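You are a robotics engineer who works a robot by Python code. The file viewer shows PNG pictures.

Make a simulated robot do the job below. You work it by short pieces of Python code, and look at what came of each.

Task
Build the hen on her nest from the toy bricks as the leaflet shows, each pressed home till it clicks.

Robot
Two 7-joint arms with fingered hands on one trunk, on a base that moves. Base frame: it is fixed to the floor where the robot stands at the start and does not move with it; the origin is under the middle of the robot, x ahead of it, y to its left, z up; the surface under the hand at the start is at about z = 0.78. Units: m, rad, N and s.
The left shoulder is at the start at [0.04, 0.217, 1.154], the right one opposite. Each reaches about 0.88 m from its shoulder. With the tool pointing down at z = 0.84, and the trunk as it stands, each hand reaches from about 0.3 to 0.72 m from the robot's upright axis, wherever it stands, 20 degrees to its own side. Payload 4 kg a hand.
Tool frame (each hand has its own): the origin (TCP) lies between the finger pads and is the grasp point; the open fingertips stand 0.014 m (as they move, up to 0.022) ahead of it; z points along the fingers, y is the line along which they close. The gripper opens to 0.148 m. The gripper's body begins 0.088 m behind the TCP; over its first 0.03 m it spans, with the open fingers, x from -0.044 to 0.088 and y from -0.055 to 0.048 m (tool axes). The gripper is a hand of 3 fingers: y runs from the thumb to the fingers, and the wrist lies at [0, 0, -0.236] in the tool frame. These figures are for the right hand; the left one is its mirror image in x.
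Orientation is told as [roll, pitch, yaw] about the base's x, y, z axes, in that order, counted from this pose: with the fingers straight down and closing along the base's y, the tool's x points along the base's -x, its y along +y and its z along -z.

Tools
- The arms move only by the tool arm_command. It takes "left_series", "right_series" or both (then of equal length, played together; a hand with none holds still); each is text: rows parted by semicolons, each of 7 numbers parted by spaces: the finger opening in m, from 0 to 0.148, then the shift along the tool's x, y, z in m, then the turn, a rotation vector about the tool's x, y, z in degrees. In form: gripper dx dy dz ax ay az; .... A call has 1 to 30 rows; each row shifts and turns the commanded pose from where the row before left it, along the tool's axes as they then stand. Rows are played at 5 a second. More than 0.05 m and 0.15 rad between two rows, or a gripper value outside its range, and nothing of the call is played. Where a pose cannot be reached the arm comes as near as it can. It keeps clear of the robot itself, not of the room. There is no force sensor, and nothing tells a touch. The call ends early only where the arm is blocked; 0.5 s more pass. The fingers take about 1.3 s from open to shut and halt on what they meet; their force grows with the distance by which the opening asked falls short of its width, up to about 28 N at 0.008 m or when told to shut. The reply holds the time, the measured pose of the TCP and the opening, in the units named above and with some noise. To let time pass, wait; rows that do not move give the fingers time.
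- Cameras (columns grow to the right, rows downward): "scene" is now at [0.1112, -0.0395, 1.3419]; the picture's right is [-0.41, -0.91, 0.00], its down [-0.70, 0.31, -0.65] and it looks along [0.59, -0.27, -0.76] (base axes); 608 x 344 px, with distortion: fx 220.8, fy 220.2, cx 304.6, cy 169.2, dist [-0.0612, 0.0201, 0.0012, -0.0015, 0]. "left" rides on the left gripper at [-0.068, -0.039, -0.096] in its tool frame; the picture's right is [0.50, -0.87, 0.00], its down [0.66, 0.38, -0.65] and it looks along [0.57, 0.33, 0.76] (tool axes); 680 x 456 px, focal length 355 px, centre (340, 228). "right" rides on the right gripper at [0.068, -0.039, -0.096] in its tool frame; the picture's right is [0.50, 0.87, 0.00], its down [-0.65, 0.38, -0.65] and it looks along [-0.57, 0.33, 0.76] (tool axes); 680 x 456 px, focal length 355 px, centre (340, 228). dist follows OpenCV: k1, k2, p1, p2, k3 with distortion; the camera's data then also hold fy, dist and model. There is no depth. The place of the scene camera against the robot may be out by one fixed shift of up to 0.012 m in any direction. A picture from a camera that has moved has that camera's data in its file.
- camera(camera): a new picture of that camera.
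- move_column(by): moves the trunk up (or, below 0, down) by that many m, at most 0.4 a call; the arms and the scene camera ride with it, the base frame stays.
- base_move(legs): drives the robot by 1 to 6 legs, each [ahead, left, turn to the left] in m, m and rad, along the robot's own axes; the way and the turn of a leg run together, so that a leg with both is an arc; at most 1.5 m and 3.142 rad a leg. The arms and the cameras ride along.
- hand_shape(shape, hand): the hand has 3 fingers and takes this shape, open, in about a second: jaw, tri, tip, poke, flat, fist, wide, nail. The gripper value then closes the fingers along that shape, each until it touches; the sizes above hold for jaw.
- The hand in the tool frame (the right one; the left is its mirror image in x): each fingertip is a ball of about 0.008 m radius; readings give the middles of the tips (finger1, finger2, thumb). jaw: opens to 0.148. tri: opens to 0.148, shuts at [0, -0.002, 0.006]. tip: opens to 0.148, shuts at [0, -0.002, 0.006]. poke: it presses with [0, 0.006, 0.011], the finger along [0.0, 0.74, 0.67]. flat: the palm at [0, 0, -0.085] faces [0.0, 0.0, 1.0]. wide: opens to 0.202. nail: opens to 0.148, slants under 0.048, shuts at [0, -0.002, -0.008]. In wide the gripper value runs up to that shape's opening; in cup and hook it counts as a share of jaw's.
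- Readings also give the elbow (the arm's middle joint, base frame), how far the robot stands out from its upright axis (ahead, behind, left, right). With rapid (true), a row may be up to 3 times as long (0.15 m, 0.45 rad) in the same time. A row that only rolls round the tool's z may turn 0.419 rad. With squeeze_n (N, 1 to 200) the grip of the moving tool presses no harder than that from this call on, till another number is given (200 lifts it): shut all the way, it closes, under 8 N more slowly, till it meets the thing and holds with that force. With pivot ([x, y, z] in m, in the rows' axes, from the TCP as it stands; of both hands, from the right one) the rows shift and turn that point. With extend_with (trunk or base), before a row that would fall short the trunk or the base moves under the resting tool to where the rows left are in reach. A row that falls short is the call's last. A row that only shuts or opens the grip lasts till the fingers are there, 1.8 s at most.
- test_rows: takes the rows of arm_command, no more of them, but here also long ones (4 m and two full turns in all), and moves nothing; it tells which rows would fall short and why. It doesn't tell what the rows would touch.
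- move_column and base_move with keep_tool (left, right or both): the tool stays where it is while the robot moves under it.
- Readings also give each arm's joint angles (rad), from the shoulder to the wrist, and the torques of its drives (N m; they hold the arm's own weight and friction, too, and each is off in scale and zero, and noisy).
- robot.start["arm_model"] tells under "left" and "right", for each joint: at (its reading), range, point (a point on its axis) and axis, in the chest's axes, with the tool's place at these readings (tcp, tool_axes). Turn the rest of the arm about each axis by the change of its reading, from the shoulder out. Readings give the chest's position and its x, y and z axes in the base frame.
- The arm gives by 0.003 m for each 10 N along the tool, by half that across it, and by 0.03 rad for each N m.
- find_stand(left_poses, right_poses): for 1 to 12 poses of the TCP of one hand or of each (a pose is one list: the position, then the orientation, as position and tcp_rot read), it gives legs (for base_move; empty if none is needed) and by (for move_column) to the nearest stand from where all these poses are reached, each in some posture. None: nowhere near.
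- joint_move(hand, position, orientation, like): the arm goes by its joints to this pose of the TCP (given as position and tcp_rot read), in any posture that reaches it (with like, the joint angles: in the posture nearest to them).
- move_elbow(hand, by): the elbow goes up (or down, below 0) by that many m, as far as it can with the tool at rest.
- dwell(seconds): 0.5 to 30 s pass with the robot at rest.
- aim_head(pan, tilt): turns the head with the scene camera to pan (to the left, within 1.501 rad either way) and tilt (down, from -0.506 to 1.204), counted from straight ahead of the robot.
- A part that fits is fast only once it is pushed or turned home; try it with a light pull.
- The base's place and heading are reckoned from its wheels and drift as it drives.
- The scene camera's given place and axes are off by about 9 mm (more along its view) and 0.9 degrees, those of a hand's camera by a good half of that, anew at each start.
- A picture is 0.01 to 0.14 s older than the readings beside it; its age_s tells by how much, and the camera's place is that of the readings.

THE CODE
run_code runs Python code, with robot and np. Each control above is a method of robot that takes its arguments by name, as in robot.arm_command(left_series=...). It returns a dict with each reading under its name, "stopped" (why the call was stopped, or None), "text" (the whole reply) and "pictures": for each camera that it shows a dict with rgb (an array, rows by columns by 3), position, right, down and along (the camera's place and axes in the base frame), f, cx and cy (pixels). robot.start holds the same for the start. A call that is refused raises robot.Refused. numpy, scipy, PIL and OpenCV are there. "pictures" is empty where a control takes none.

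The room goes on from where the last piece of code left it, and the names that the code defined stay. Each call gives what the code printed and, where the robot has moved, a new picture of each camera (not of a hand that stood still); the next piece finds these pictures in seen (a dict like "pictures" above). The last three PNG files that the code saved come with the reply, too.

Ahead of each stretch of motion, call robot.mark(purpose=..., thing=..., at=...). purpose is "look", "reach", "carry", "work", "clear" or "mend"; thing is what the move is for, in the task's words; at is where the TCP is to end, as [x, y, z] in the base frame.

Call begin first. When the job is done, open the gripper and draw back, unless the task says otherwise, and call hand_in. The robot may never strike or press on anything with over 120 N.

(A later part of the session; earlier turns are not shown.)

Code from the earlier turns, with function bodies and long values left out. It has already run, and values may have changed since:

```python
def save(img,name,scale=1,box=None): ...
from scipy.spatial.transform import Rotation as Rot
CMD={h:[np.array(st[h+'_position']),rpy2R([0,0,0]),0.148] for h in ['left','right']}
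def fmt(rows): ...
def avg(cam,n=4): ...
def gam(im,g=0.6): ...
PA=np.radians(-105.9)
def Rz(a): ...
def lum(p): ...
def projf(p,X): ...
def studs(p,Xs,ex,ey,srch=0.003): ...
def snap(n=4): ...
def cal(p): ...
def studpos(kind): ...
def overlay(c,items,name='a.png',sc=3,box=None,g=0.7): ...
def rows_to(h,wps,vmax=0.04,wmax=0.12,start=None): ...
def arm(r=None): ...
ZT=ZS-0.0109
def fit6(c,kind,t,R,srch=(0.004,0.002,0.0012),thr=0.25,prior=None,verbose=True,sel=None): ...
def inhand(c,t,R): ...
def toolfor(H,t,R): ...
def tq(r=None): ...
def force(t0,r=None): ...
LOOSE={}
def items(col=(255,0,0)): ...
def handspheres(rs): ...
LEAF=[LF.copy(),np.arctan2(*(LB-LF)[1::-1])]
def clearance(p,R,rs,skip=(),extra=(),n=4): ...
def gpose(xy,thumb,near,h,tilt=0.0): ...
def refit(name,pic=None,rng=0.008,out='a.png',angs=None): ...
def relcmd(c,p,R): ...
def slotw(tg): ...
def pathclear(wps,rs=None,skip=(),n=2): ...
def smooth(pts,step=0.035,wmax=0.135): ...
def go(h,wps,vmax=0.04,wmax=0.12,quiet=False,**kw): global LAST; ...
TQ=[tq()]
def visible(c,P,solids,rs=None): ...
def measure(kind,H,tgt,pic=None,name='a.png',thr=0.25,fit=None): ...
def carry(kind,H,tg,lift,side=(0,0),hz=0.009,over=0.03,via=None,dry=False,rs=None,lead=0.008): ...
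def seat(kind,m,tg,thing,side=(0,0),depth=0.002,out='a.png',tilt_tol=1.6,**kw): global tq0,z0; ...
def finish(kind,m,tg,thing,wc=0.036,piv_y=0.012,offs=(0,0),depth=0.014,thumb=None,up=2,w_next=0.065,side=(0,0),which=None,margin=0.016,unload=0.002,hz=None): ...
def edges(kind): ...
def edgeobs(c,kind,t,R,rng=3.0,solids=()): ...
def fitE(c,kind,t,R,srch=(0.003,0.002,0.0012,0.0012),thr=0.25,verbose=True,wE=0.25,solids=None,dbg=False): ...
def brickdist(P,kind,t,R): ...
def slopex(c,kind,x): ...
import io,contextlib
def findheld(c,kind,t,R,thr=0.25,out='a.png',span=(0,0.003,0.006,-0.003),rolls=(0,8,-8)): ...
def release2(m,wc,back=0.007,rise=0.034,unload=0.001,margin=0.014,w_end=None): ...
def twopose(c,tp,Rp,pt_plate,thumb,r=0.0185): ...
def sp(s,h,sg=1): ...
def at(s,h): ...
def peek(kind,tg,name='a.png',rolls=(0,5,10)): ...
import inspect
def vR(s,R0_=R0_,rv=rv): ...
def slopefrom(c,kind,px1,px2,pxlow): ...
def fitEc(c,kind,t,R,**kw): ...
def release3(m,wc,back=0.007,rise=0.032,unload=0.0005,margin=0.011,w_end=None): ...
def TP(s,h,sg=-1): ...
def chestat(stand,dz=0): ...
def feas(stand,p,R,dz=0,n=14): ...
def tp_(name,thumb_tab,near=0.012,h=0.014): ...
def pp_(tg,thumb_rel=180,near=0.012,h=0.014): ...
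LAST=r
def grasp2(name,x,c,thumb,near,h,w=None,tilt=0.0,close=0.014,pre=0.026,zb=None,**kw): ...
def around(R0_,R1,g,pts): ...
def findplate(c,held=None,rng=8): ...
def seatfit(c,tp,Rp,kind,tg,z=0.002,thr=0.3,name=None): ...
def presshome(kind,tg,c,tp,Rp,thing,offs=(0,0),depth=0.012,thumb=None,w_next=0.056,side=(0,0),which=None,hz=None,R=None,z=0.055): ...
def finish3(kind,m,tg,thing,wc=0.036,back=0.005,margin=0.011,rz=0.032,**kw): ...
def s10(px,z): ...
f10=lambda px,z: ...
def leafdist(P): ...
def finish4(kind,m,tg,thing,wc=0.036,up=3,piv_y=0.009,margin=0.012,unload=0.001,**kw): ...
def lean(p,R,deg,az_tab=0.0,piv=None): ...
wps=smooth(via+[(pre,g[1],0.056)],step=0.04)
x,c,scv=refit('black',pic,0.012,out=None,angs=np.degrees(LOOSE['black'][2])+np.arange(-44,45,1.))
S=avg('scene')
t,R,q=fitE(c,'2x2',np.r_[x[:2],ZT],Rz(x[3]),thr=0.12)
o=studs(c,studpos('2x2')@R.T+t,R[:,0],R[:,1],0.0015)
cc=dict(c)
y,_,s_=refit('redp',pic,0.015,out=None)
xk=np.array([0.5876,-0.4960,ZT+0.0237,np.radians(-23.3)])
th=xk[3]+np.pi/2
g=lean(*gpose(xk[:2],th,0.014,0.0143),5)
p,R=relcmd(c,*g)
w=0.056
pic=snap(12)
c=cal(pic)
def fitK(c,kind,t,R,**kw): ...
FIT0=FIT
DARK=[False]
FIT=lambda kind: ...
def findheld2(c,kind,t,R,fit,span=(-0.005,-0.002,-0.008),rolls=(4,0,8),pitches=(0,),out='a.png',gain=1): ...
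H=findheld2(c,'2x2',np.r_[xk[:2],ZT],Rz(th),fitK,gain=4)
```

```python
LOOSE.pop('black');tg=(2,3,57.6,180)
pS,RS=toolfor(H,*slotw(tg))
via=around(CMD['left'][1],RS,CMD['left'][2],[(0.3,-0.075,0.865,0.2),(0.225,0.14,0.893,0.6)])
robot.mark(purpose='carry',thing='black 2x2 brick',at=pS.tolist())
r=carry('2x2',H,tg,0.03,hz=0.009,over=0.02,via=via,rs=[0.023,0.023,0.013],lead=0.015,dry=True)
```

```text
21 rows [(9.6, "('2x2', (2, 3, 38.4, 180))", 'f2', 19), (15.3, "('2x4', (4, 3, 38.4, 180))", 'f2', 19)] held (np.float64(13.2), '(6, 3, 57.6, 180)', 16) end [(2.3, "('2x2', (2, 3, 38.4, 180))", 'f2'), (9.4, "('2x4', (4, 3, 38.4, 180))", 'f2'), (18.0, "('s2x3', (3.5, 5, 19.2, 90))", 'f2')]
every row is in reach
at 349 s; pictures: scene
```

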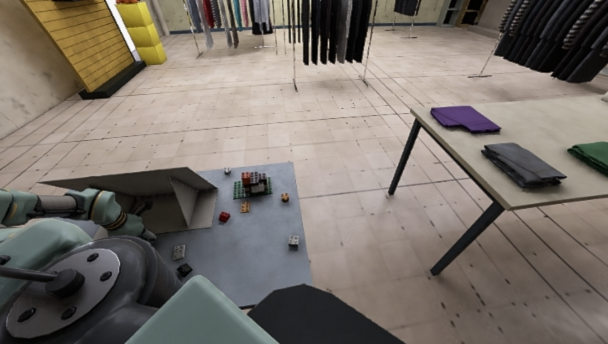

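```python
via=around(CMD['left'][1],RS,CMD['left'][2],[(0.305,-0.075,0.865,0.2),(0.225,0.165,0.893,0.6)])
def leafclear(wps):
    Sp=handspheres([0.03]*3);return round(min((leafdist(Sp[:,:3]@w[1].T+w[0])-Sp[:,3]).min() for w in wps)*1000,1)
p0,R0_,g_=CMD['left'];lc=leafclear(smooth([(p0+[0,0,0.03],R0_,g_)]+via+[(pS+[0,0,0.03],RS,g_)]));print('leaflet',lc)
if lc>18:
    r=carry('2x2',H,tg,0.03,hz=0.009,over=0.02,via=via,rs=[0.023,0.023,0.013],lead=0.015)
    m=measure('2x2',H,tg,pic=snap(10),fit=fitK)
    m2=measure('2x2',m['H'],tg,pic=m['p'],thr=0.13,name=None)
```

```text
leaflet 31.7
21 rows [(9.6, "('2x2', (2, 3, 38.4, 180))", 'f2', 19), (15.3, "('2x4', (4, 3, 38.4, 180))", 'f2', 19)] held (np.float64(14.2), '(6, 3, 57.6, 180)', 16) end [(2.3, "('2x2', (2, 3, 38.4, 180))", 'f2'), (9.4, "('2x4', (4, 3, 38.4, 180))", 'f2'), (18.0, "('s2x3', (3.5, 5, 19.2, 90))", 'f2')]
every row is in reach
t 353.6 stop None pos [ 0.518  -0.0146  0.8715] err mm [-1.4  2.   0.2] rot err deg [0.24 0.27 0.06] w 0.0249
  q [1.36, 0.962, -1.785, 0.981, -1.946, 1.377, -1.122] elbow [0.6909, -0.2248, 1.2092] tips [[-0.0209, 0.0088, 0.0042], [0.0211, 0.0084, 0.0053], [0.0008, -0.0121, 0.0025]]
OFF mm [-2.49 -3.32  8.61] deg [-1.    0.47 -0.34] | n (4, 0.12) in hand [ 0.5  8.9 19.5] | base [0.5 0.4] 0.3 [ 0.02 -0.06  0.06]
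OFF mm [-2.06 -2.95  7.98] deg [-1.07  0.28 -0.5 ] | n (4, 0.04) in hand [ 0.9  9.3 20.1] | base [0.5 0.4] 0.3 [ 0.02 -0.06  0.06]
at 354 s; pictures: scene, left, a.png
```

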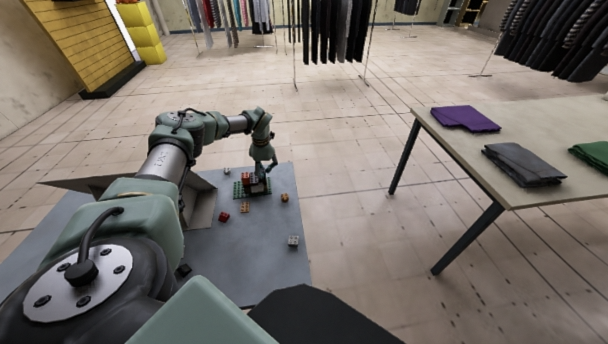

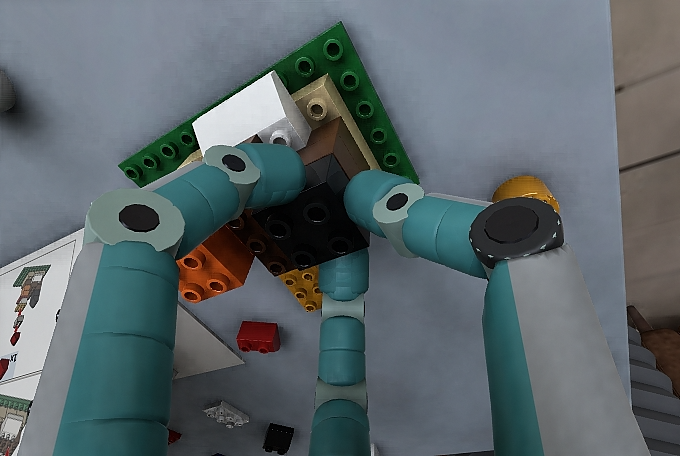

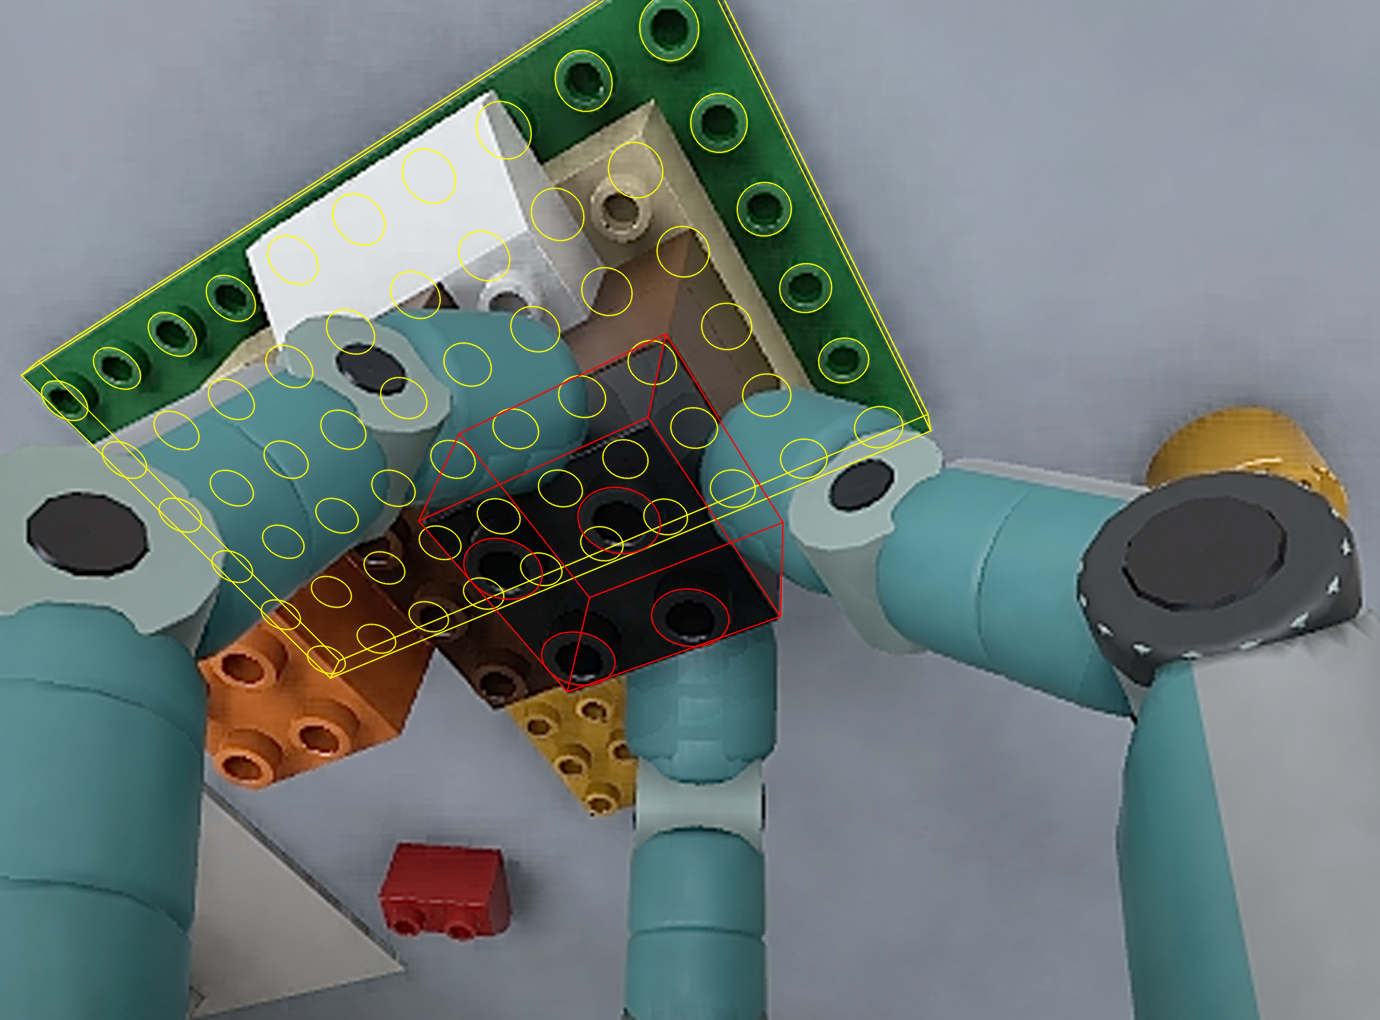

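```python
DARK[0]=False
m,ok=seat('2x2',m2,tg,'black 2x2 brick',depth=0.001,thr=0.13);print(ok)
```

```text
OFF mm [ 0.33 -0.31  6.55] deg [-0.3  -1.23 -0.02] | n (4, 0.06) in hand [ 0.5  9.2 19.6] | base [-0.4  0.9] 0.4 [ 0.05 -0.16 -0.05]
  F [ 7.8 -4.5  3.5]
OFF mm [0.46 0.17 2.97] deg [-0.17 -1.68 -0.09] | n (4, 0.05) in hand [ 0.9  9.8 20. ] | base [0.3 1. ] -0.3 [ 0.03 -0.05  0.  ]
OFF mm [ 0.22 -0.04  3.12] deg [-0.27 -1.36 -0.07] | n (4, 0.03) in hand [ 0.7  9.6 19.8] | base [0.4 0.9] -0.4 [ 0.03 -0.07 -0.  ]
t 356.4 stop None pos [ 0.5222 -0.0153  0.8637] err mm [0.5 2.9 2.4] rot err deg [-0.26  0.64 -0.07] w 0.0244
  F [ 7.8 -3.7  0.3] [11.12  1.43  3.59  0.43  0.12 -0.15 -0.05] [[-0.0209, 0.0088, 0.0042], [0.0198, 0.0083, 0.0049], [0.0008, -0.0121, 0.0025]]
OFF mm [0.25 0.04 2.68] deg [-0.26 -2.66  0.01] | n (4, 0.04) in hand [ 0.6  9.9 19.3] | base [ 0.5 -0.2] 0.1 [0.03 0.01 0.05]
True
at 356 s; pictures: scene, left, a.png
```

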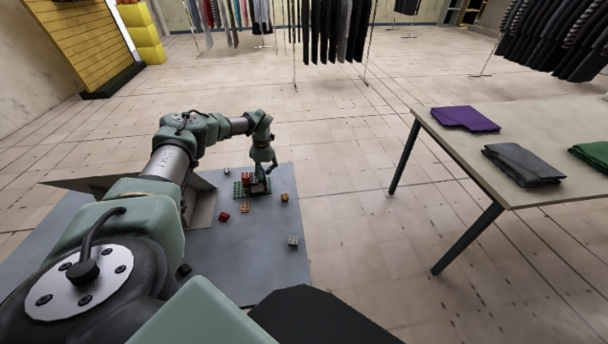

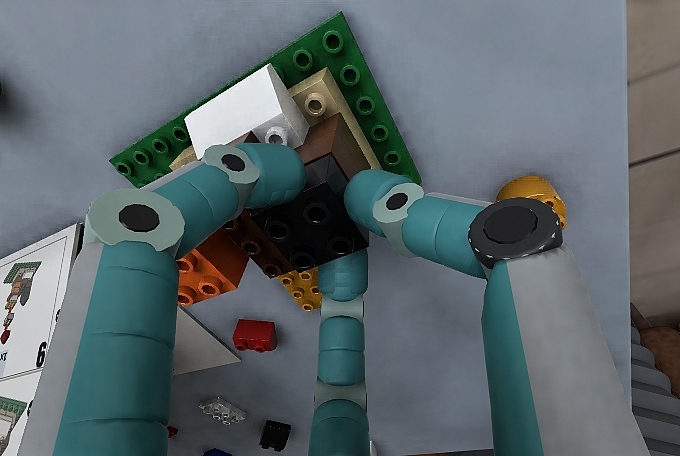

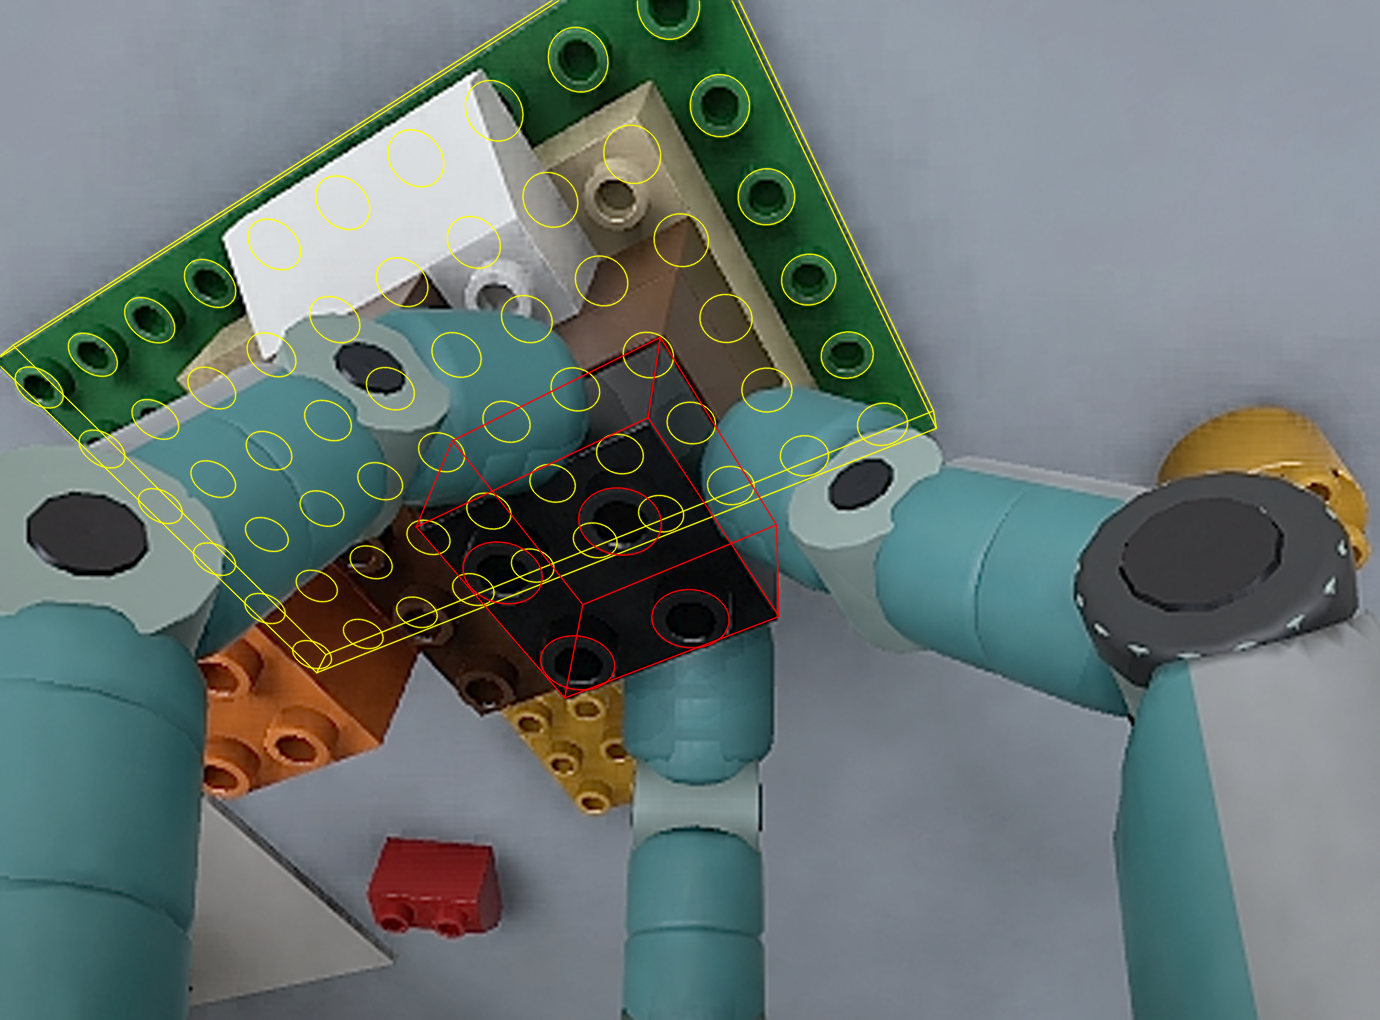

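```python
seatfit.__defaults__=(0.002,0.15,None)
c,tp,Rp,o=finish3('2x2',m,tg,'black 2x2 brick',back=0.004,thumb=PA+np.pi,which=[11,10],z=0.05,depth=0.013)
```

```text
t 358.5 stop None pos [ 0.5234 -0.0139  0.8986] err mm [0.4 1.8 1.2] rot err deg [-0.22  0.56 -0.13] w 0.0437
  q [1.428, 0.979, -1.808, 1.025, -1.97, 1.461, -1.127] elbow [0.687, -0.2262, 1.2245] tips [[-0.0253, 0.0139, 0.0048], [0.024, 0.0141, 0.0047], [0.0001, -0.0281, 0.0056]]
structure n 21 plate frame mm [0.2  0.67 0.46] rpy [ 0.12  0.04 -0.01]
  2x2 (2, 3, 57.6, 180) n 4 px 0.24 off [0.98 1.26 1.02] deg [ 0.94 -3.99 -0.  ]
  seatfit 2x2 (2, 3, 57.6, 180) n 3 z 2.73 tilt [-0.  -3.3] px [0.09 0.1  0.05]
t 361.7 stop None pos [ 0.5176 -0.0241  0.8816] err mm [-0.   2.9 13.3] rot err deg [0.32 0.68 0.48] w 0.0001
  F [  1.6  -0.2 -20.8] [[-0.0053, 0.0036, 0.006], [0.0042, 0.0048, 0.0066], [0.0001, -0.0048, 0.0044]]
  q [1.447, 1.019, -1.777, 0.986, -1.894, 1.51, -1.26] elbow [0.6844, -0.2419, 1.2331] tips [[-0.0308, 0.0174, 0.0063], [0.0308, 0.0189, 0.0068], [0.0003, -0.0357, 0.006]]
structure n 25 plate frame mm [-0.86 -0.49 -0.16] rpy [0.01 0.03 0.05]
  2x2 (2, 3, 57.6, 180) n 4 px 0.05 off [-0.2  -0.3   0.22] deg [-0.28  0.11  0.39]
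  2x2 (6, 3, 57.6, 180) n 2 px 0.0 off [-0.41 -0.41  0.61] deg [-0.29  0.25  0.24]
  seatfit 2x2 (2, 3, 57.6, 180) n 4 z -0.16 tilt [ 0.  -0.1] px [0.15 0.17 0.2  0.15]
at 363 s; pictures: scene, left, a.png
```

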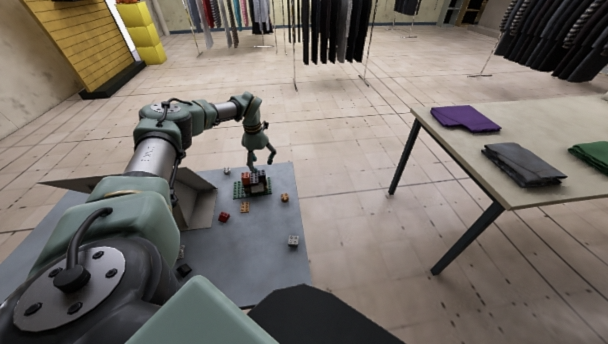

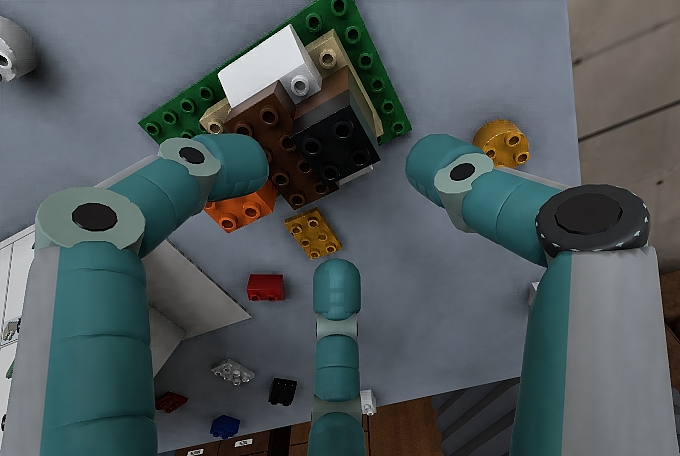

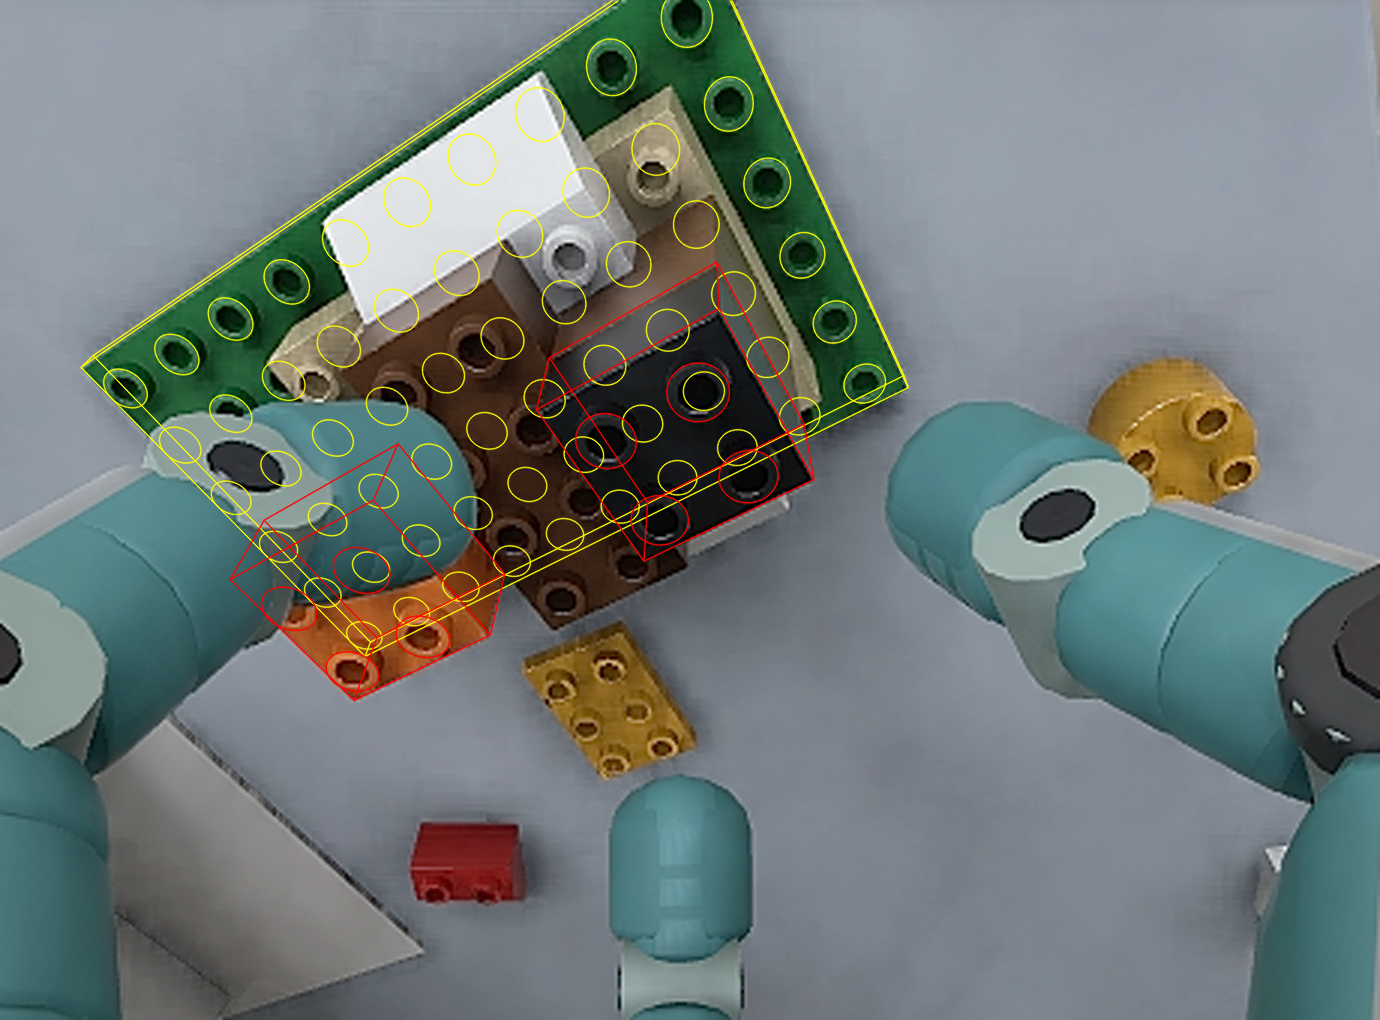

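```python
th=LOOSE['redp'][2]+np.pi/2;print(np.degrees(th-LEAF[1]))
g=gpose(LOOSE['redp'][1],th,0.021,0.008,tilt=3)
via=around(CMD['left'][1],g[1],0.052,[(0.23,0.135,0.9,0.4),(0.315,-0.07,0.865,0.75)])
wps=smooth(via+[(g[0]+[0,0,0.028],g[1],0.052)],step=0.04);print(len(wps),pathclear(wps,n=3),leafclear(wps),clearance(*g,[0.034]*3))
tx=robot.test_rows(left_series=fmt(rows_to('left',wps+[(g[0],g[1],0.052,1)])[0]))['text'].split('\n')[0];print(tx)
if tx.startswith('every') and leafclear(wps)>20 and pathclear(wps)[0][0]>8:
    robot.mark(purpose='reach',thing='red plate',at=g[0].tolist())
    go('left',wps);arm()
    pic=snap(6);x,c,scv=refit('redp',pic,0.01,out=None)
    overlay(c,[('p2x3',np.r_[x[:2],x[2]-0.0109],Rz(x[3]),(0,255,0))],'a.png',sc=2,box=(0,0,680,456))
```

```text
108.68364281034876
16 [(21.6, 'redp', 'f1', 15), (31.3, 'redp', 'f1', 14), (35.0, "('2x2', (2, 3, 57.6, 180))", 'f1', 0)] 42.2 [(4.7, 'redp', 'f1'), (31.8, 'blue', 'f2'), (54.8, 'whitep', 'th'), (67.2, 'leaflet', 'f1')]
every row is in reach
t 367.2 stop None pos [ 0.6567 -0.5031  0.822 ] err mm [ 2.1  1.3 -0.4] rot err deg [-0.14  0.   -0.14] w 0.0521
  q [1.426, 2.065, -2.311, 1.593, -1.63, 0.789, -1.29] elbow [0.8278, -0.5812, 1.2691] tips [[-0.0286, 0.0174, 0.0063], [0.0289, 0.0172, 0.0056], [0.0007, -0.0343, 0.0067]]
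fit [ 0.6541 -0.524   0.7904] 0.19 n [6] rms px 0.11
redp score 0.37 moved mm [-0.5  1. ] deg 0.1 dz -0.1
at 367 s; pictures: scene, left, a.png
```

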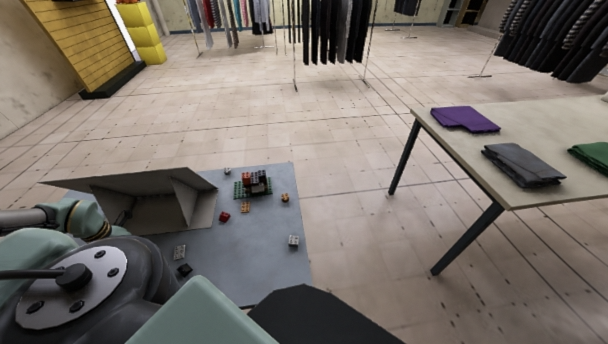

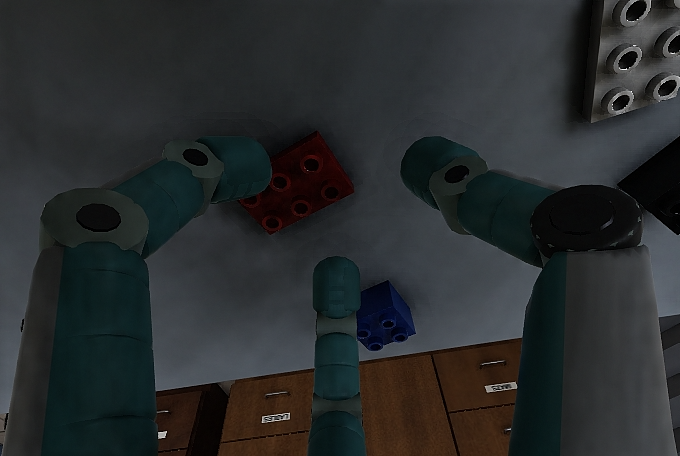

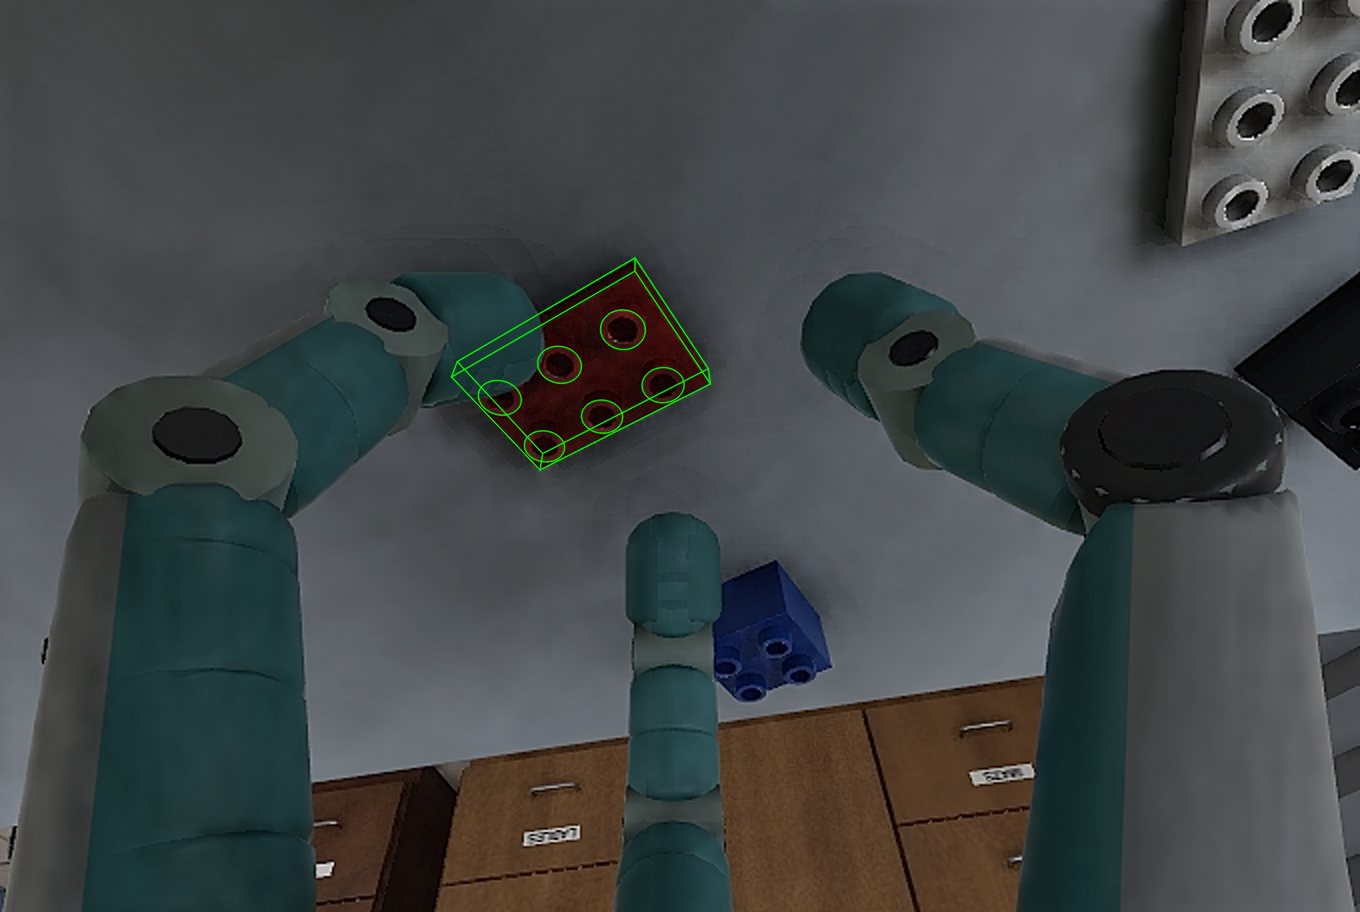

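```python
def fit6v(c,kind,t,R,**kw):
    S=studpos(kind);vis=visible(c,S@R.T+t,[])
    if vis.sum()<3: vis[:]=True
    return fit6(c,kind,t,R,sel=vis,**kw)
th=x[3]+np.pi/2;zb=x[2]-0.0109
p,R=gpose(x[:2],th,0.0205,0.0068,tilt=3);p[2]+=zb-ZT;p,R=relcmd(c,p,R);w=0.052
TQ[0]=tq()
r=go('left',[(p+[0,0,0.012],R,w,1),(p+[0,0,0.004],R,w,1),(p,R,w,1)]);arm();print(force(TQ[0]))
pic=snap(6);c=cal(pic);t,Rb,q=fit6v(c,'p2x3',np.r_[x[:2],zb],Rz(x[3]),thr=0.2)
tips=np.array(LAST['left_fingertips'])@c['Rt'].T+c['pt'];print('tips in plate frame',((tips-t)@Rb*1000).round(1).tolist(),t,np.degrees(Rb[:2,2]))
overlay(c,[('p2x3',t,Rb,(0,255,0))],'a.png',sc=4,box=(170,90,500,340))
```

```text
t 368.6 stop None pos [ 0.6548 -0.5045  0.7954] err mm [1.  1.  1.6] rot err deg [-0.49  0.24 -0.06] w 0.0524
  q [1.518, 2.025, -2.445, 1.527, -1.592, 0.723, -1.29] elbow [0.8163, -0.5744, 1.2537] tips [[-0.0286, 0.0174, 0.0063], [0.0289, 0.0172, 0.0056], [0.0007, -0.0343, 0.0067]]
[-1.2  1.9 -8.7]
p2x3 n 6 med px 0.09 max 0.16
tips in plate frame [[-29.8, 3.7, 9.5], [27.7, 4.0, 10.0], [-0.6, 55.5, 11.7]] [ 0.6534 -0.5252  0.78  ] [0.0753 0.1979]
at 369 s; pictures: scene, left, a.png
```

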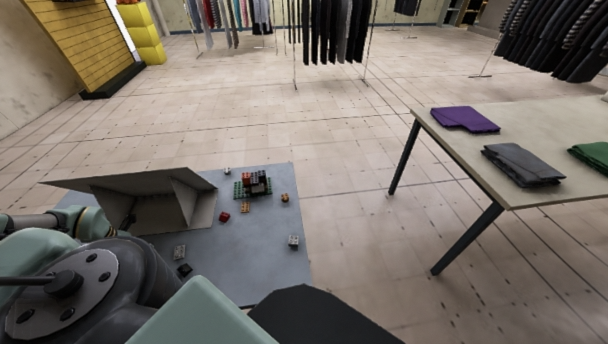

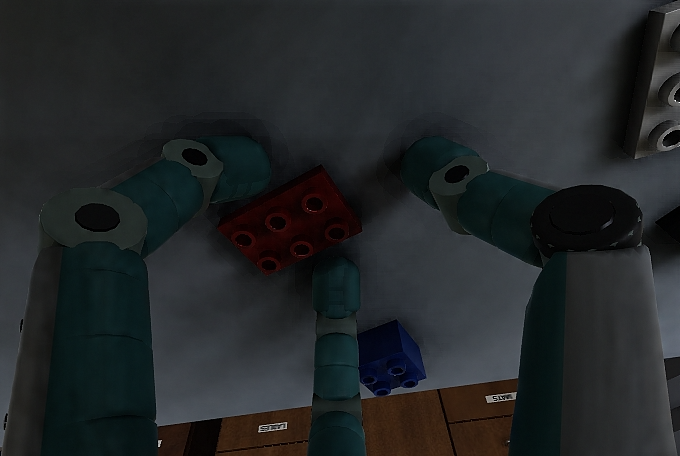

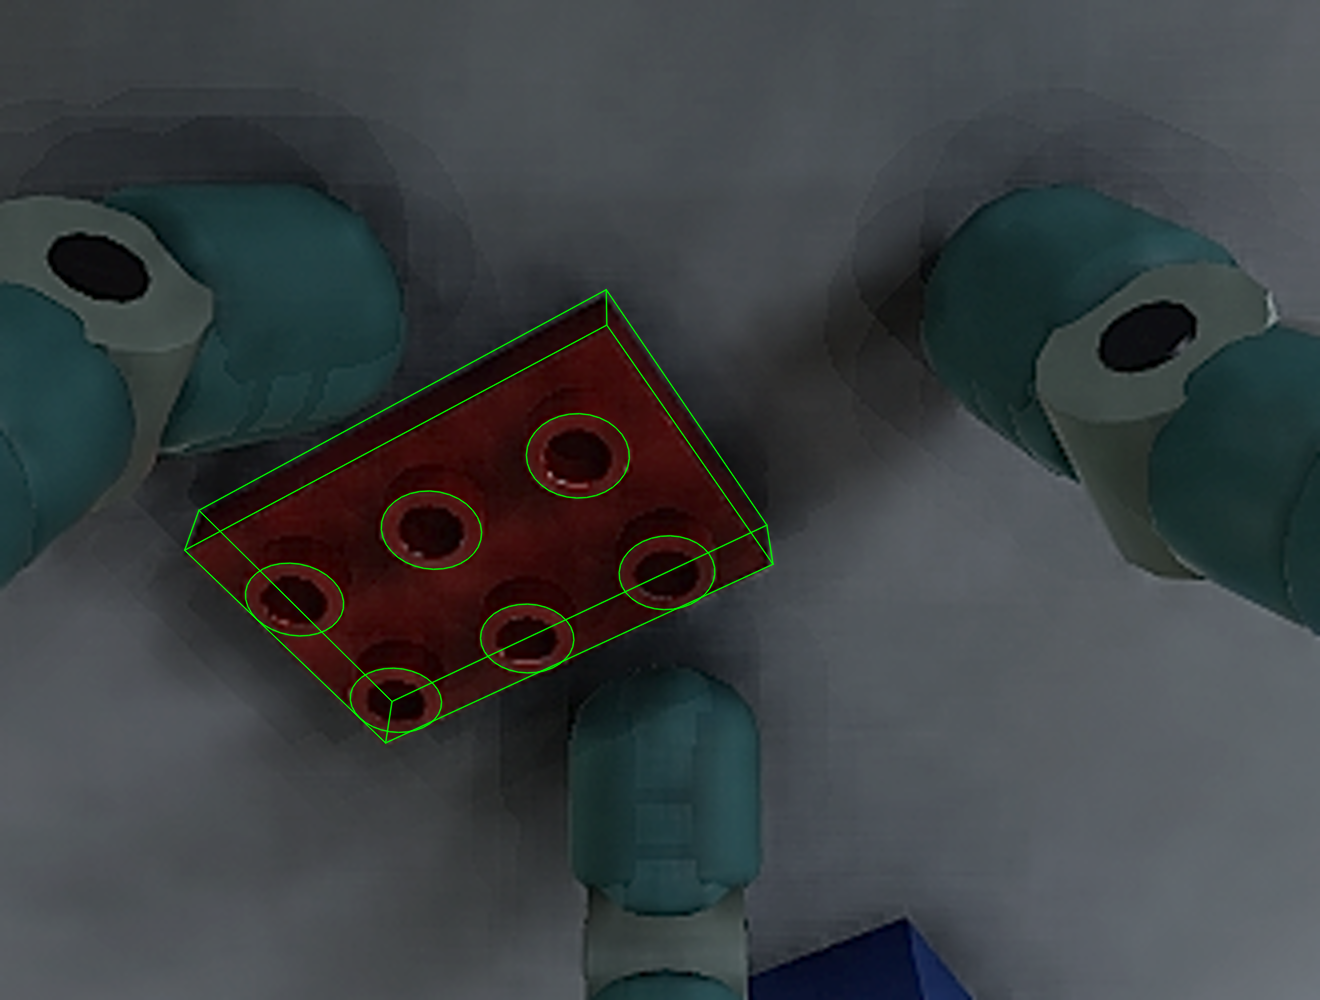

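```python
p2=CMD['left'][0]+[0,0,-0.0022]+Rb@[0.0008,0.0005,0]
r=go('left',[(p2,None,0.048,1),(p2,None,0.022,1)],squeeze_n=8);arm();print(force(TQ[0]))
pic=snap(6);c=cal(pic)
tR0=(t.copy(),Rb.copy())
H=findheld2(c,'p2x3',t,Rb,lambda *a,**k:fit6v(*a,thr=0.2,**k),span=(-0.004,-0.001,-0.007),rolls=(0,5),gain=2)
tb=c['pt']+c['Rt']@H[0];Rh=c['Rt']@H[1]
tips=np.array(LAST['left_fingertips'])@c['Rt'].T+c['pt'];print('tips in plate frame',((tips-tb)@Rh*1000).round(1).tolist(),tb,np.degrees(Rh[:2,2]))
```

```text
t 373.9 stop None pos [ 0.6554 -0.5041  0.7947] err mm [0.8 0.9 3.1] rot err deg [-0.43  0.24  0.  ] w 0.0415
  q [1.529, 2.025, -2.459, 1.524, -1.587, 0.717, -1.293] elbow [0.8181, -0.5722, 1.2495] tips [[-0.0215, 0.0106, 0.0046], [0.0212, 0.012, 0.0034], [0.0001, -0.0238, 0.0041]]
[-1.5  2.8 -9. ]
held: n 6 px [0.04 0.05 0.02 0.03 0.05 0.03] edges (0, 1) in hand [ 0.4 20.3 13. ] tilt [-0.4 -3.1]
tips in plate frame [[-21.8, 9.2, 9.1], [20.9, 7.8, 9.9], [-0.2, 43.6, 11.3]] [ 0.6545 -0.5232  0.7789] [-0.192   0.0747]
at 375 s; pictures: scene, left, a.png
```

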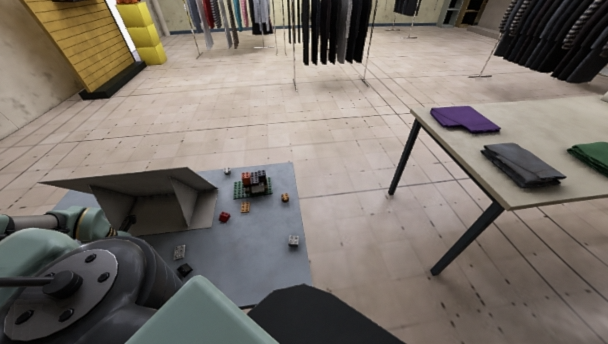

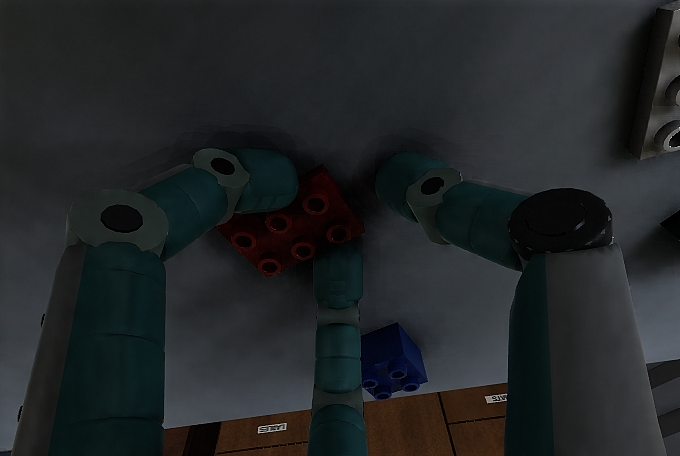

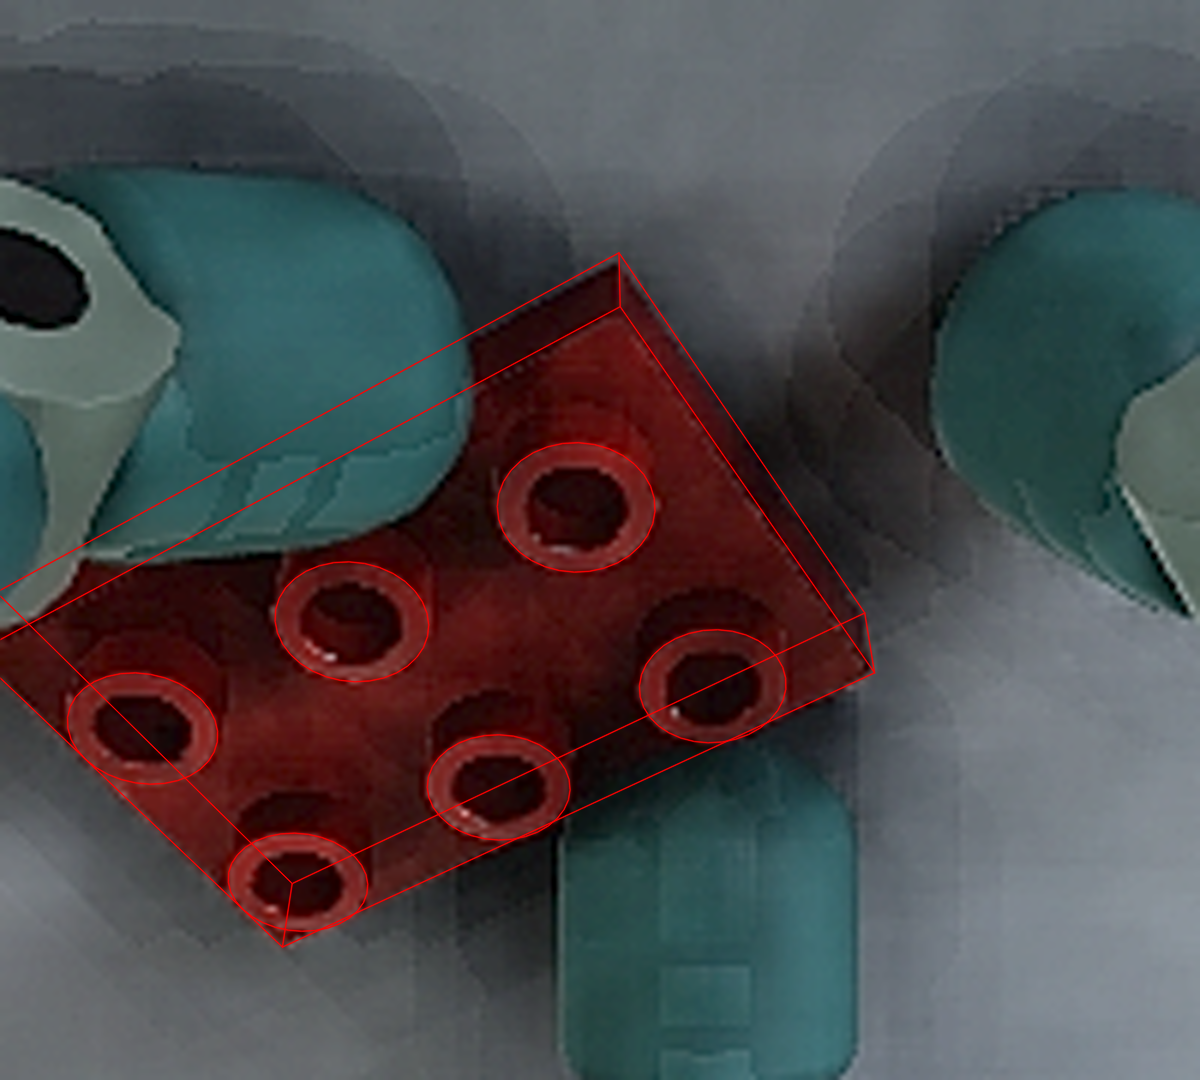

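```python
tg=(6.5,3,76.8,90)
pS,RS=toolfor(H,*slotw(tg));print(np.degrees(Rot.from_matrix(CMD['left'][1].T@RS).as_rotvec()))
robot.mark(purpose='carry',thing='red plate',at=pS.tolist())
p0=CMD['left'][0].copy()
r=go('left',[(p0+[0,0,0.004],None,None,1),(p0+[0,0,0.009],None,None,1),(p0+[0,0,0.017],None,None,1)]);arm()
pic=snap(6);c=cal(pic)
fp=lambda *a,**k:fit6v(*a,**{**k,'thr':0.2})
H=findheld2(c,'p2x3',c['pt']+c['Rt']@H[0],c['Rt']@H[1],fp,span=(0,-0.003,-0.006),rolls=(0,6,-6),gain=2)
tb=c['pt']+c['Rt']@H[0];Rh=c['Rt']@H[1]
tips=np.array(LAST['left_fingertips'])@c['Rt'].T+c['pt'];print('tips in plate frame',((tips-tb)@Rh*1000).round(1).tolist(),tb,np.degrees(Rh[:2,2]))
```

```text
[-0.2252  0.5868 16.6318]
t 376.9 stop None pos [ 0.6555 -0.5034  0.8089] err mm [0.9 1.6 0.3] rot err deg [-0.14  0.18 -0.06] w 0.0337
  q [1.463, 2.044, -2.375, 1.562, -1.597, 0.744, -1.29] elbow [0.8244, -0.5807, 1.2589] tips [[-0.0194, 0.0082, 0.0042], [0.0198, 0.0086, 0.0037], [-0.0004, -0.0191, 0.0036]]
held: n 6 px [0.14 0.18 0.09 0.01 0.17 0.13] edges (0, 1) in hand [ 0.6 17.4 17.7] tilt [-0.2 -1.9]
tips in plate frame [[-20.2, 8.3, 13.8], [19.0, 8.8, 14.2], [-1.8, 36.0, 15.2]] [ 0.655  -0.5191  0.7906] [ 0.0383 -1.3851]
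at 379 s; pictures: scene, left, a.png
```

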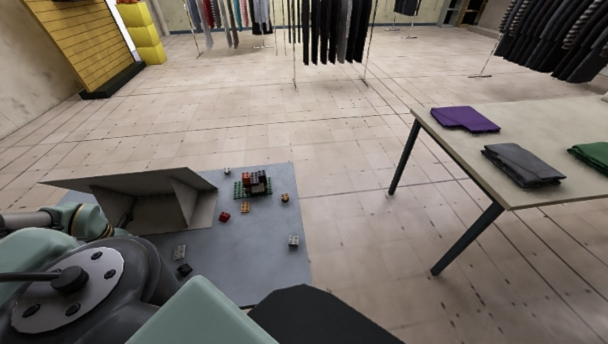

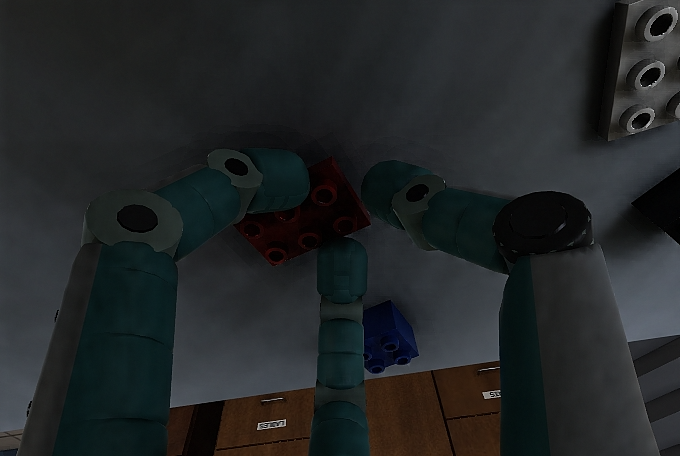

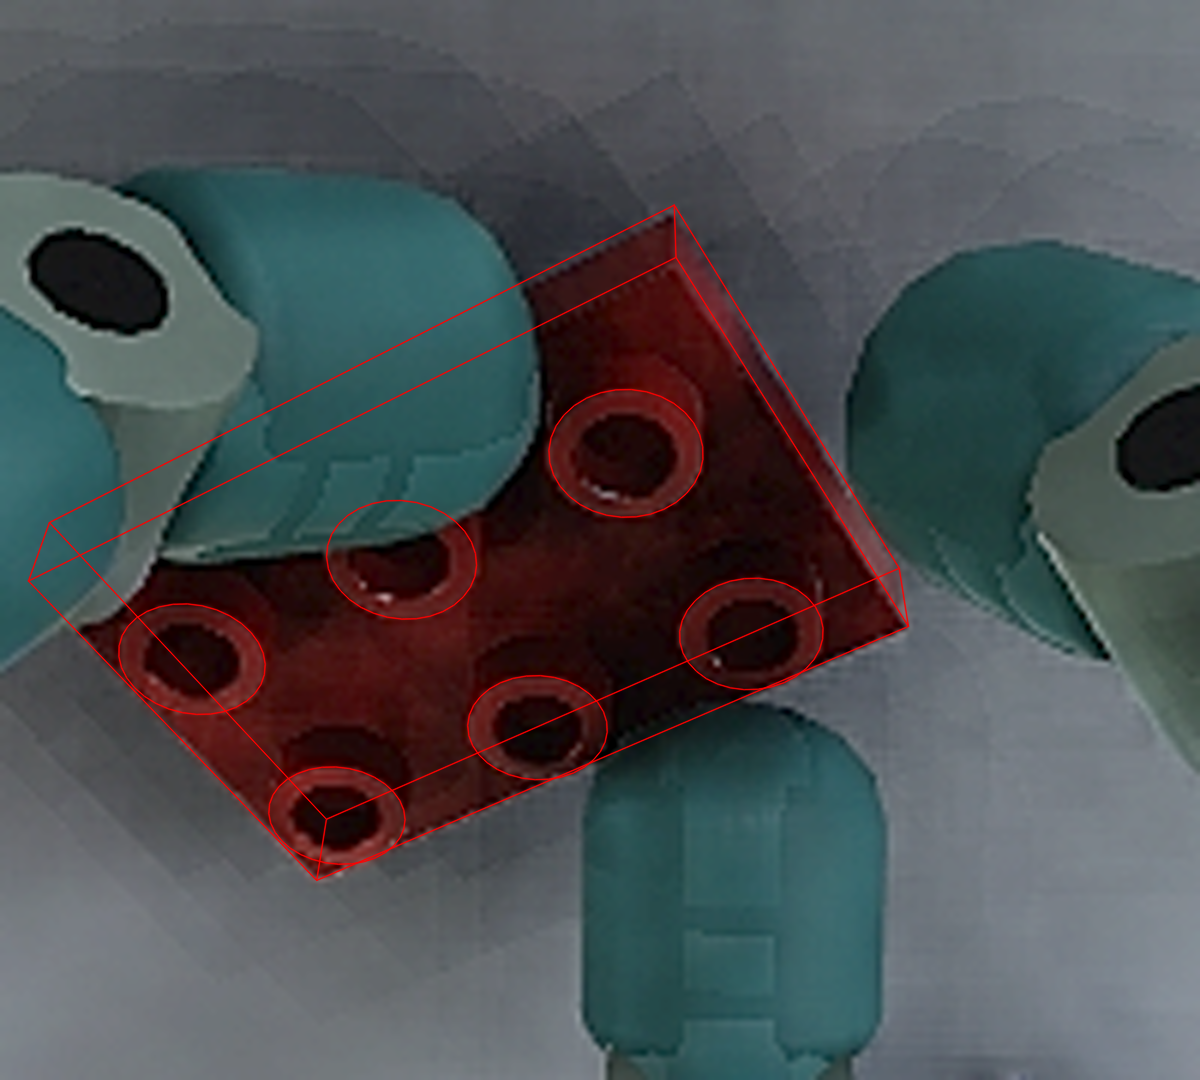

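```python
def heldnow(kind,H,fit,n=6):
    pic=snap(n);c=cal(pic);t,R,q=fit(c,kind,c['pt']+c['Rt']@H[0],c['Rt']@H[1],verbose=False);Hn=inhand(c,t,R)
    print('in hand',(Hn[0]*1000).round(2),'tilt',np.degrees(np.arcsin(Hn[1][:2,2])).round(2),'n',q[0].sum(),'uv',projf(c,t).round(2));return Hn,c
H,c=heldnow('p2x3',H,fp)
r=robot.dwell(seconds=1.5);LAST=r;print(r['left_fingertips'],r['left_gripper_width'])
H,c=heldnow('p2x3',H,fp)
save(np.clip(c['rgb'].astype(float)*3,0,255).astype(np.uint8),'a.png',5,box=(200,120,440,320))
```

```text
in hand [ 0.57 17.4  17.63] tilt [ 0.02 -1.86] n 5 uv [299.67 210.42]
[[-0.0194, 0.0082, 0.0042], [0.0198, 0.0086, 0.0037], [-0.0004, -0.0191, 0.0036]] 0.0333
in hand [ 0.59 17.42 17.65] tilt [ 0.02 -1.91] n 5 uv [299.66 210.42]
at 387 s; pictures: scene, a.png
```

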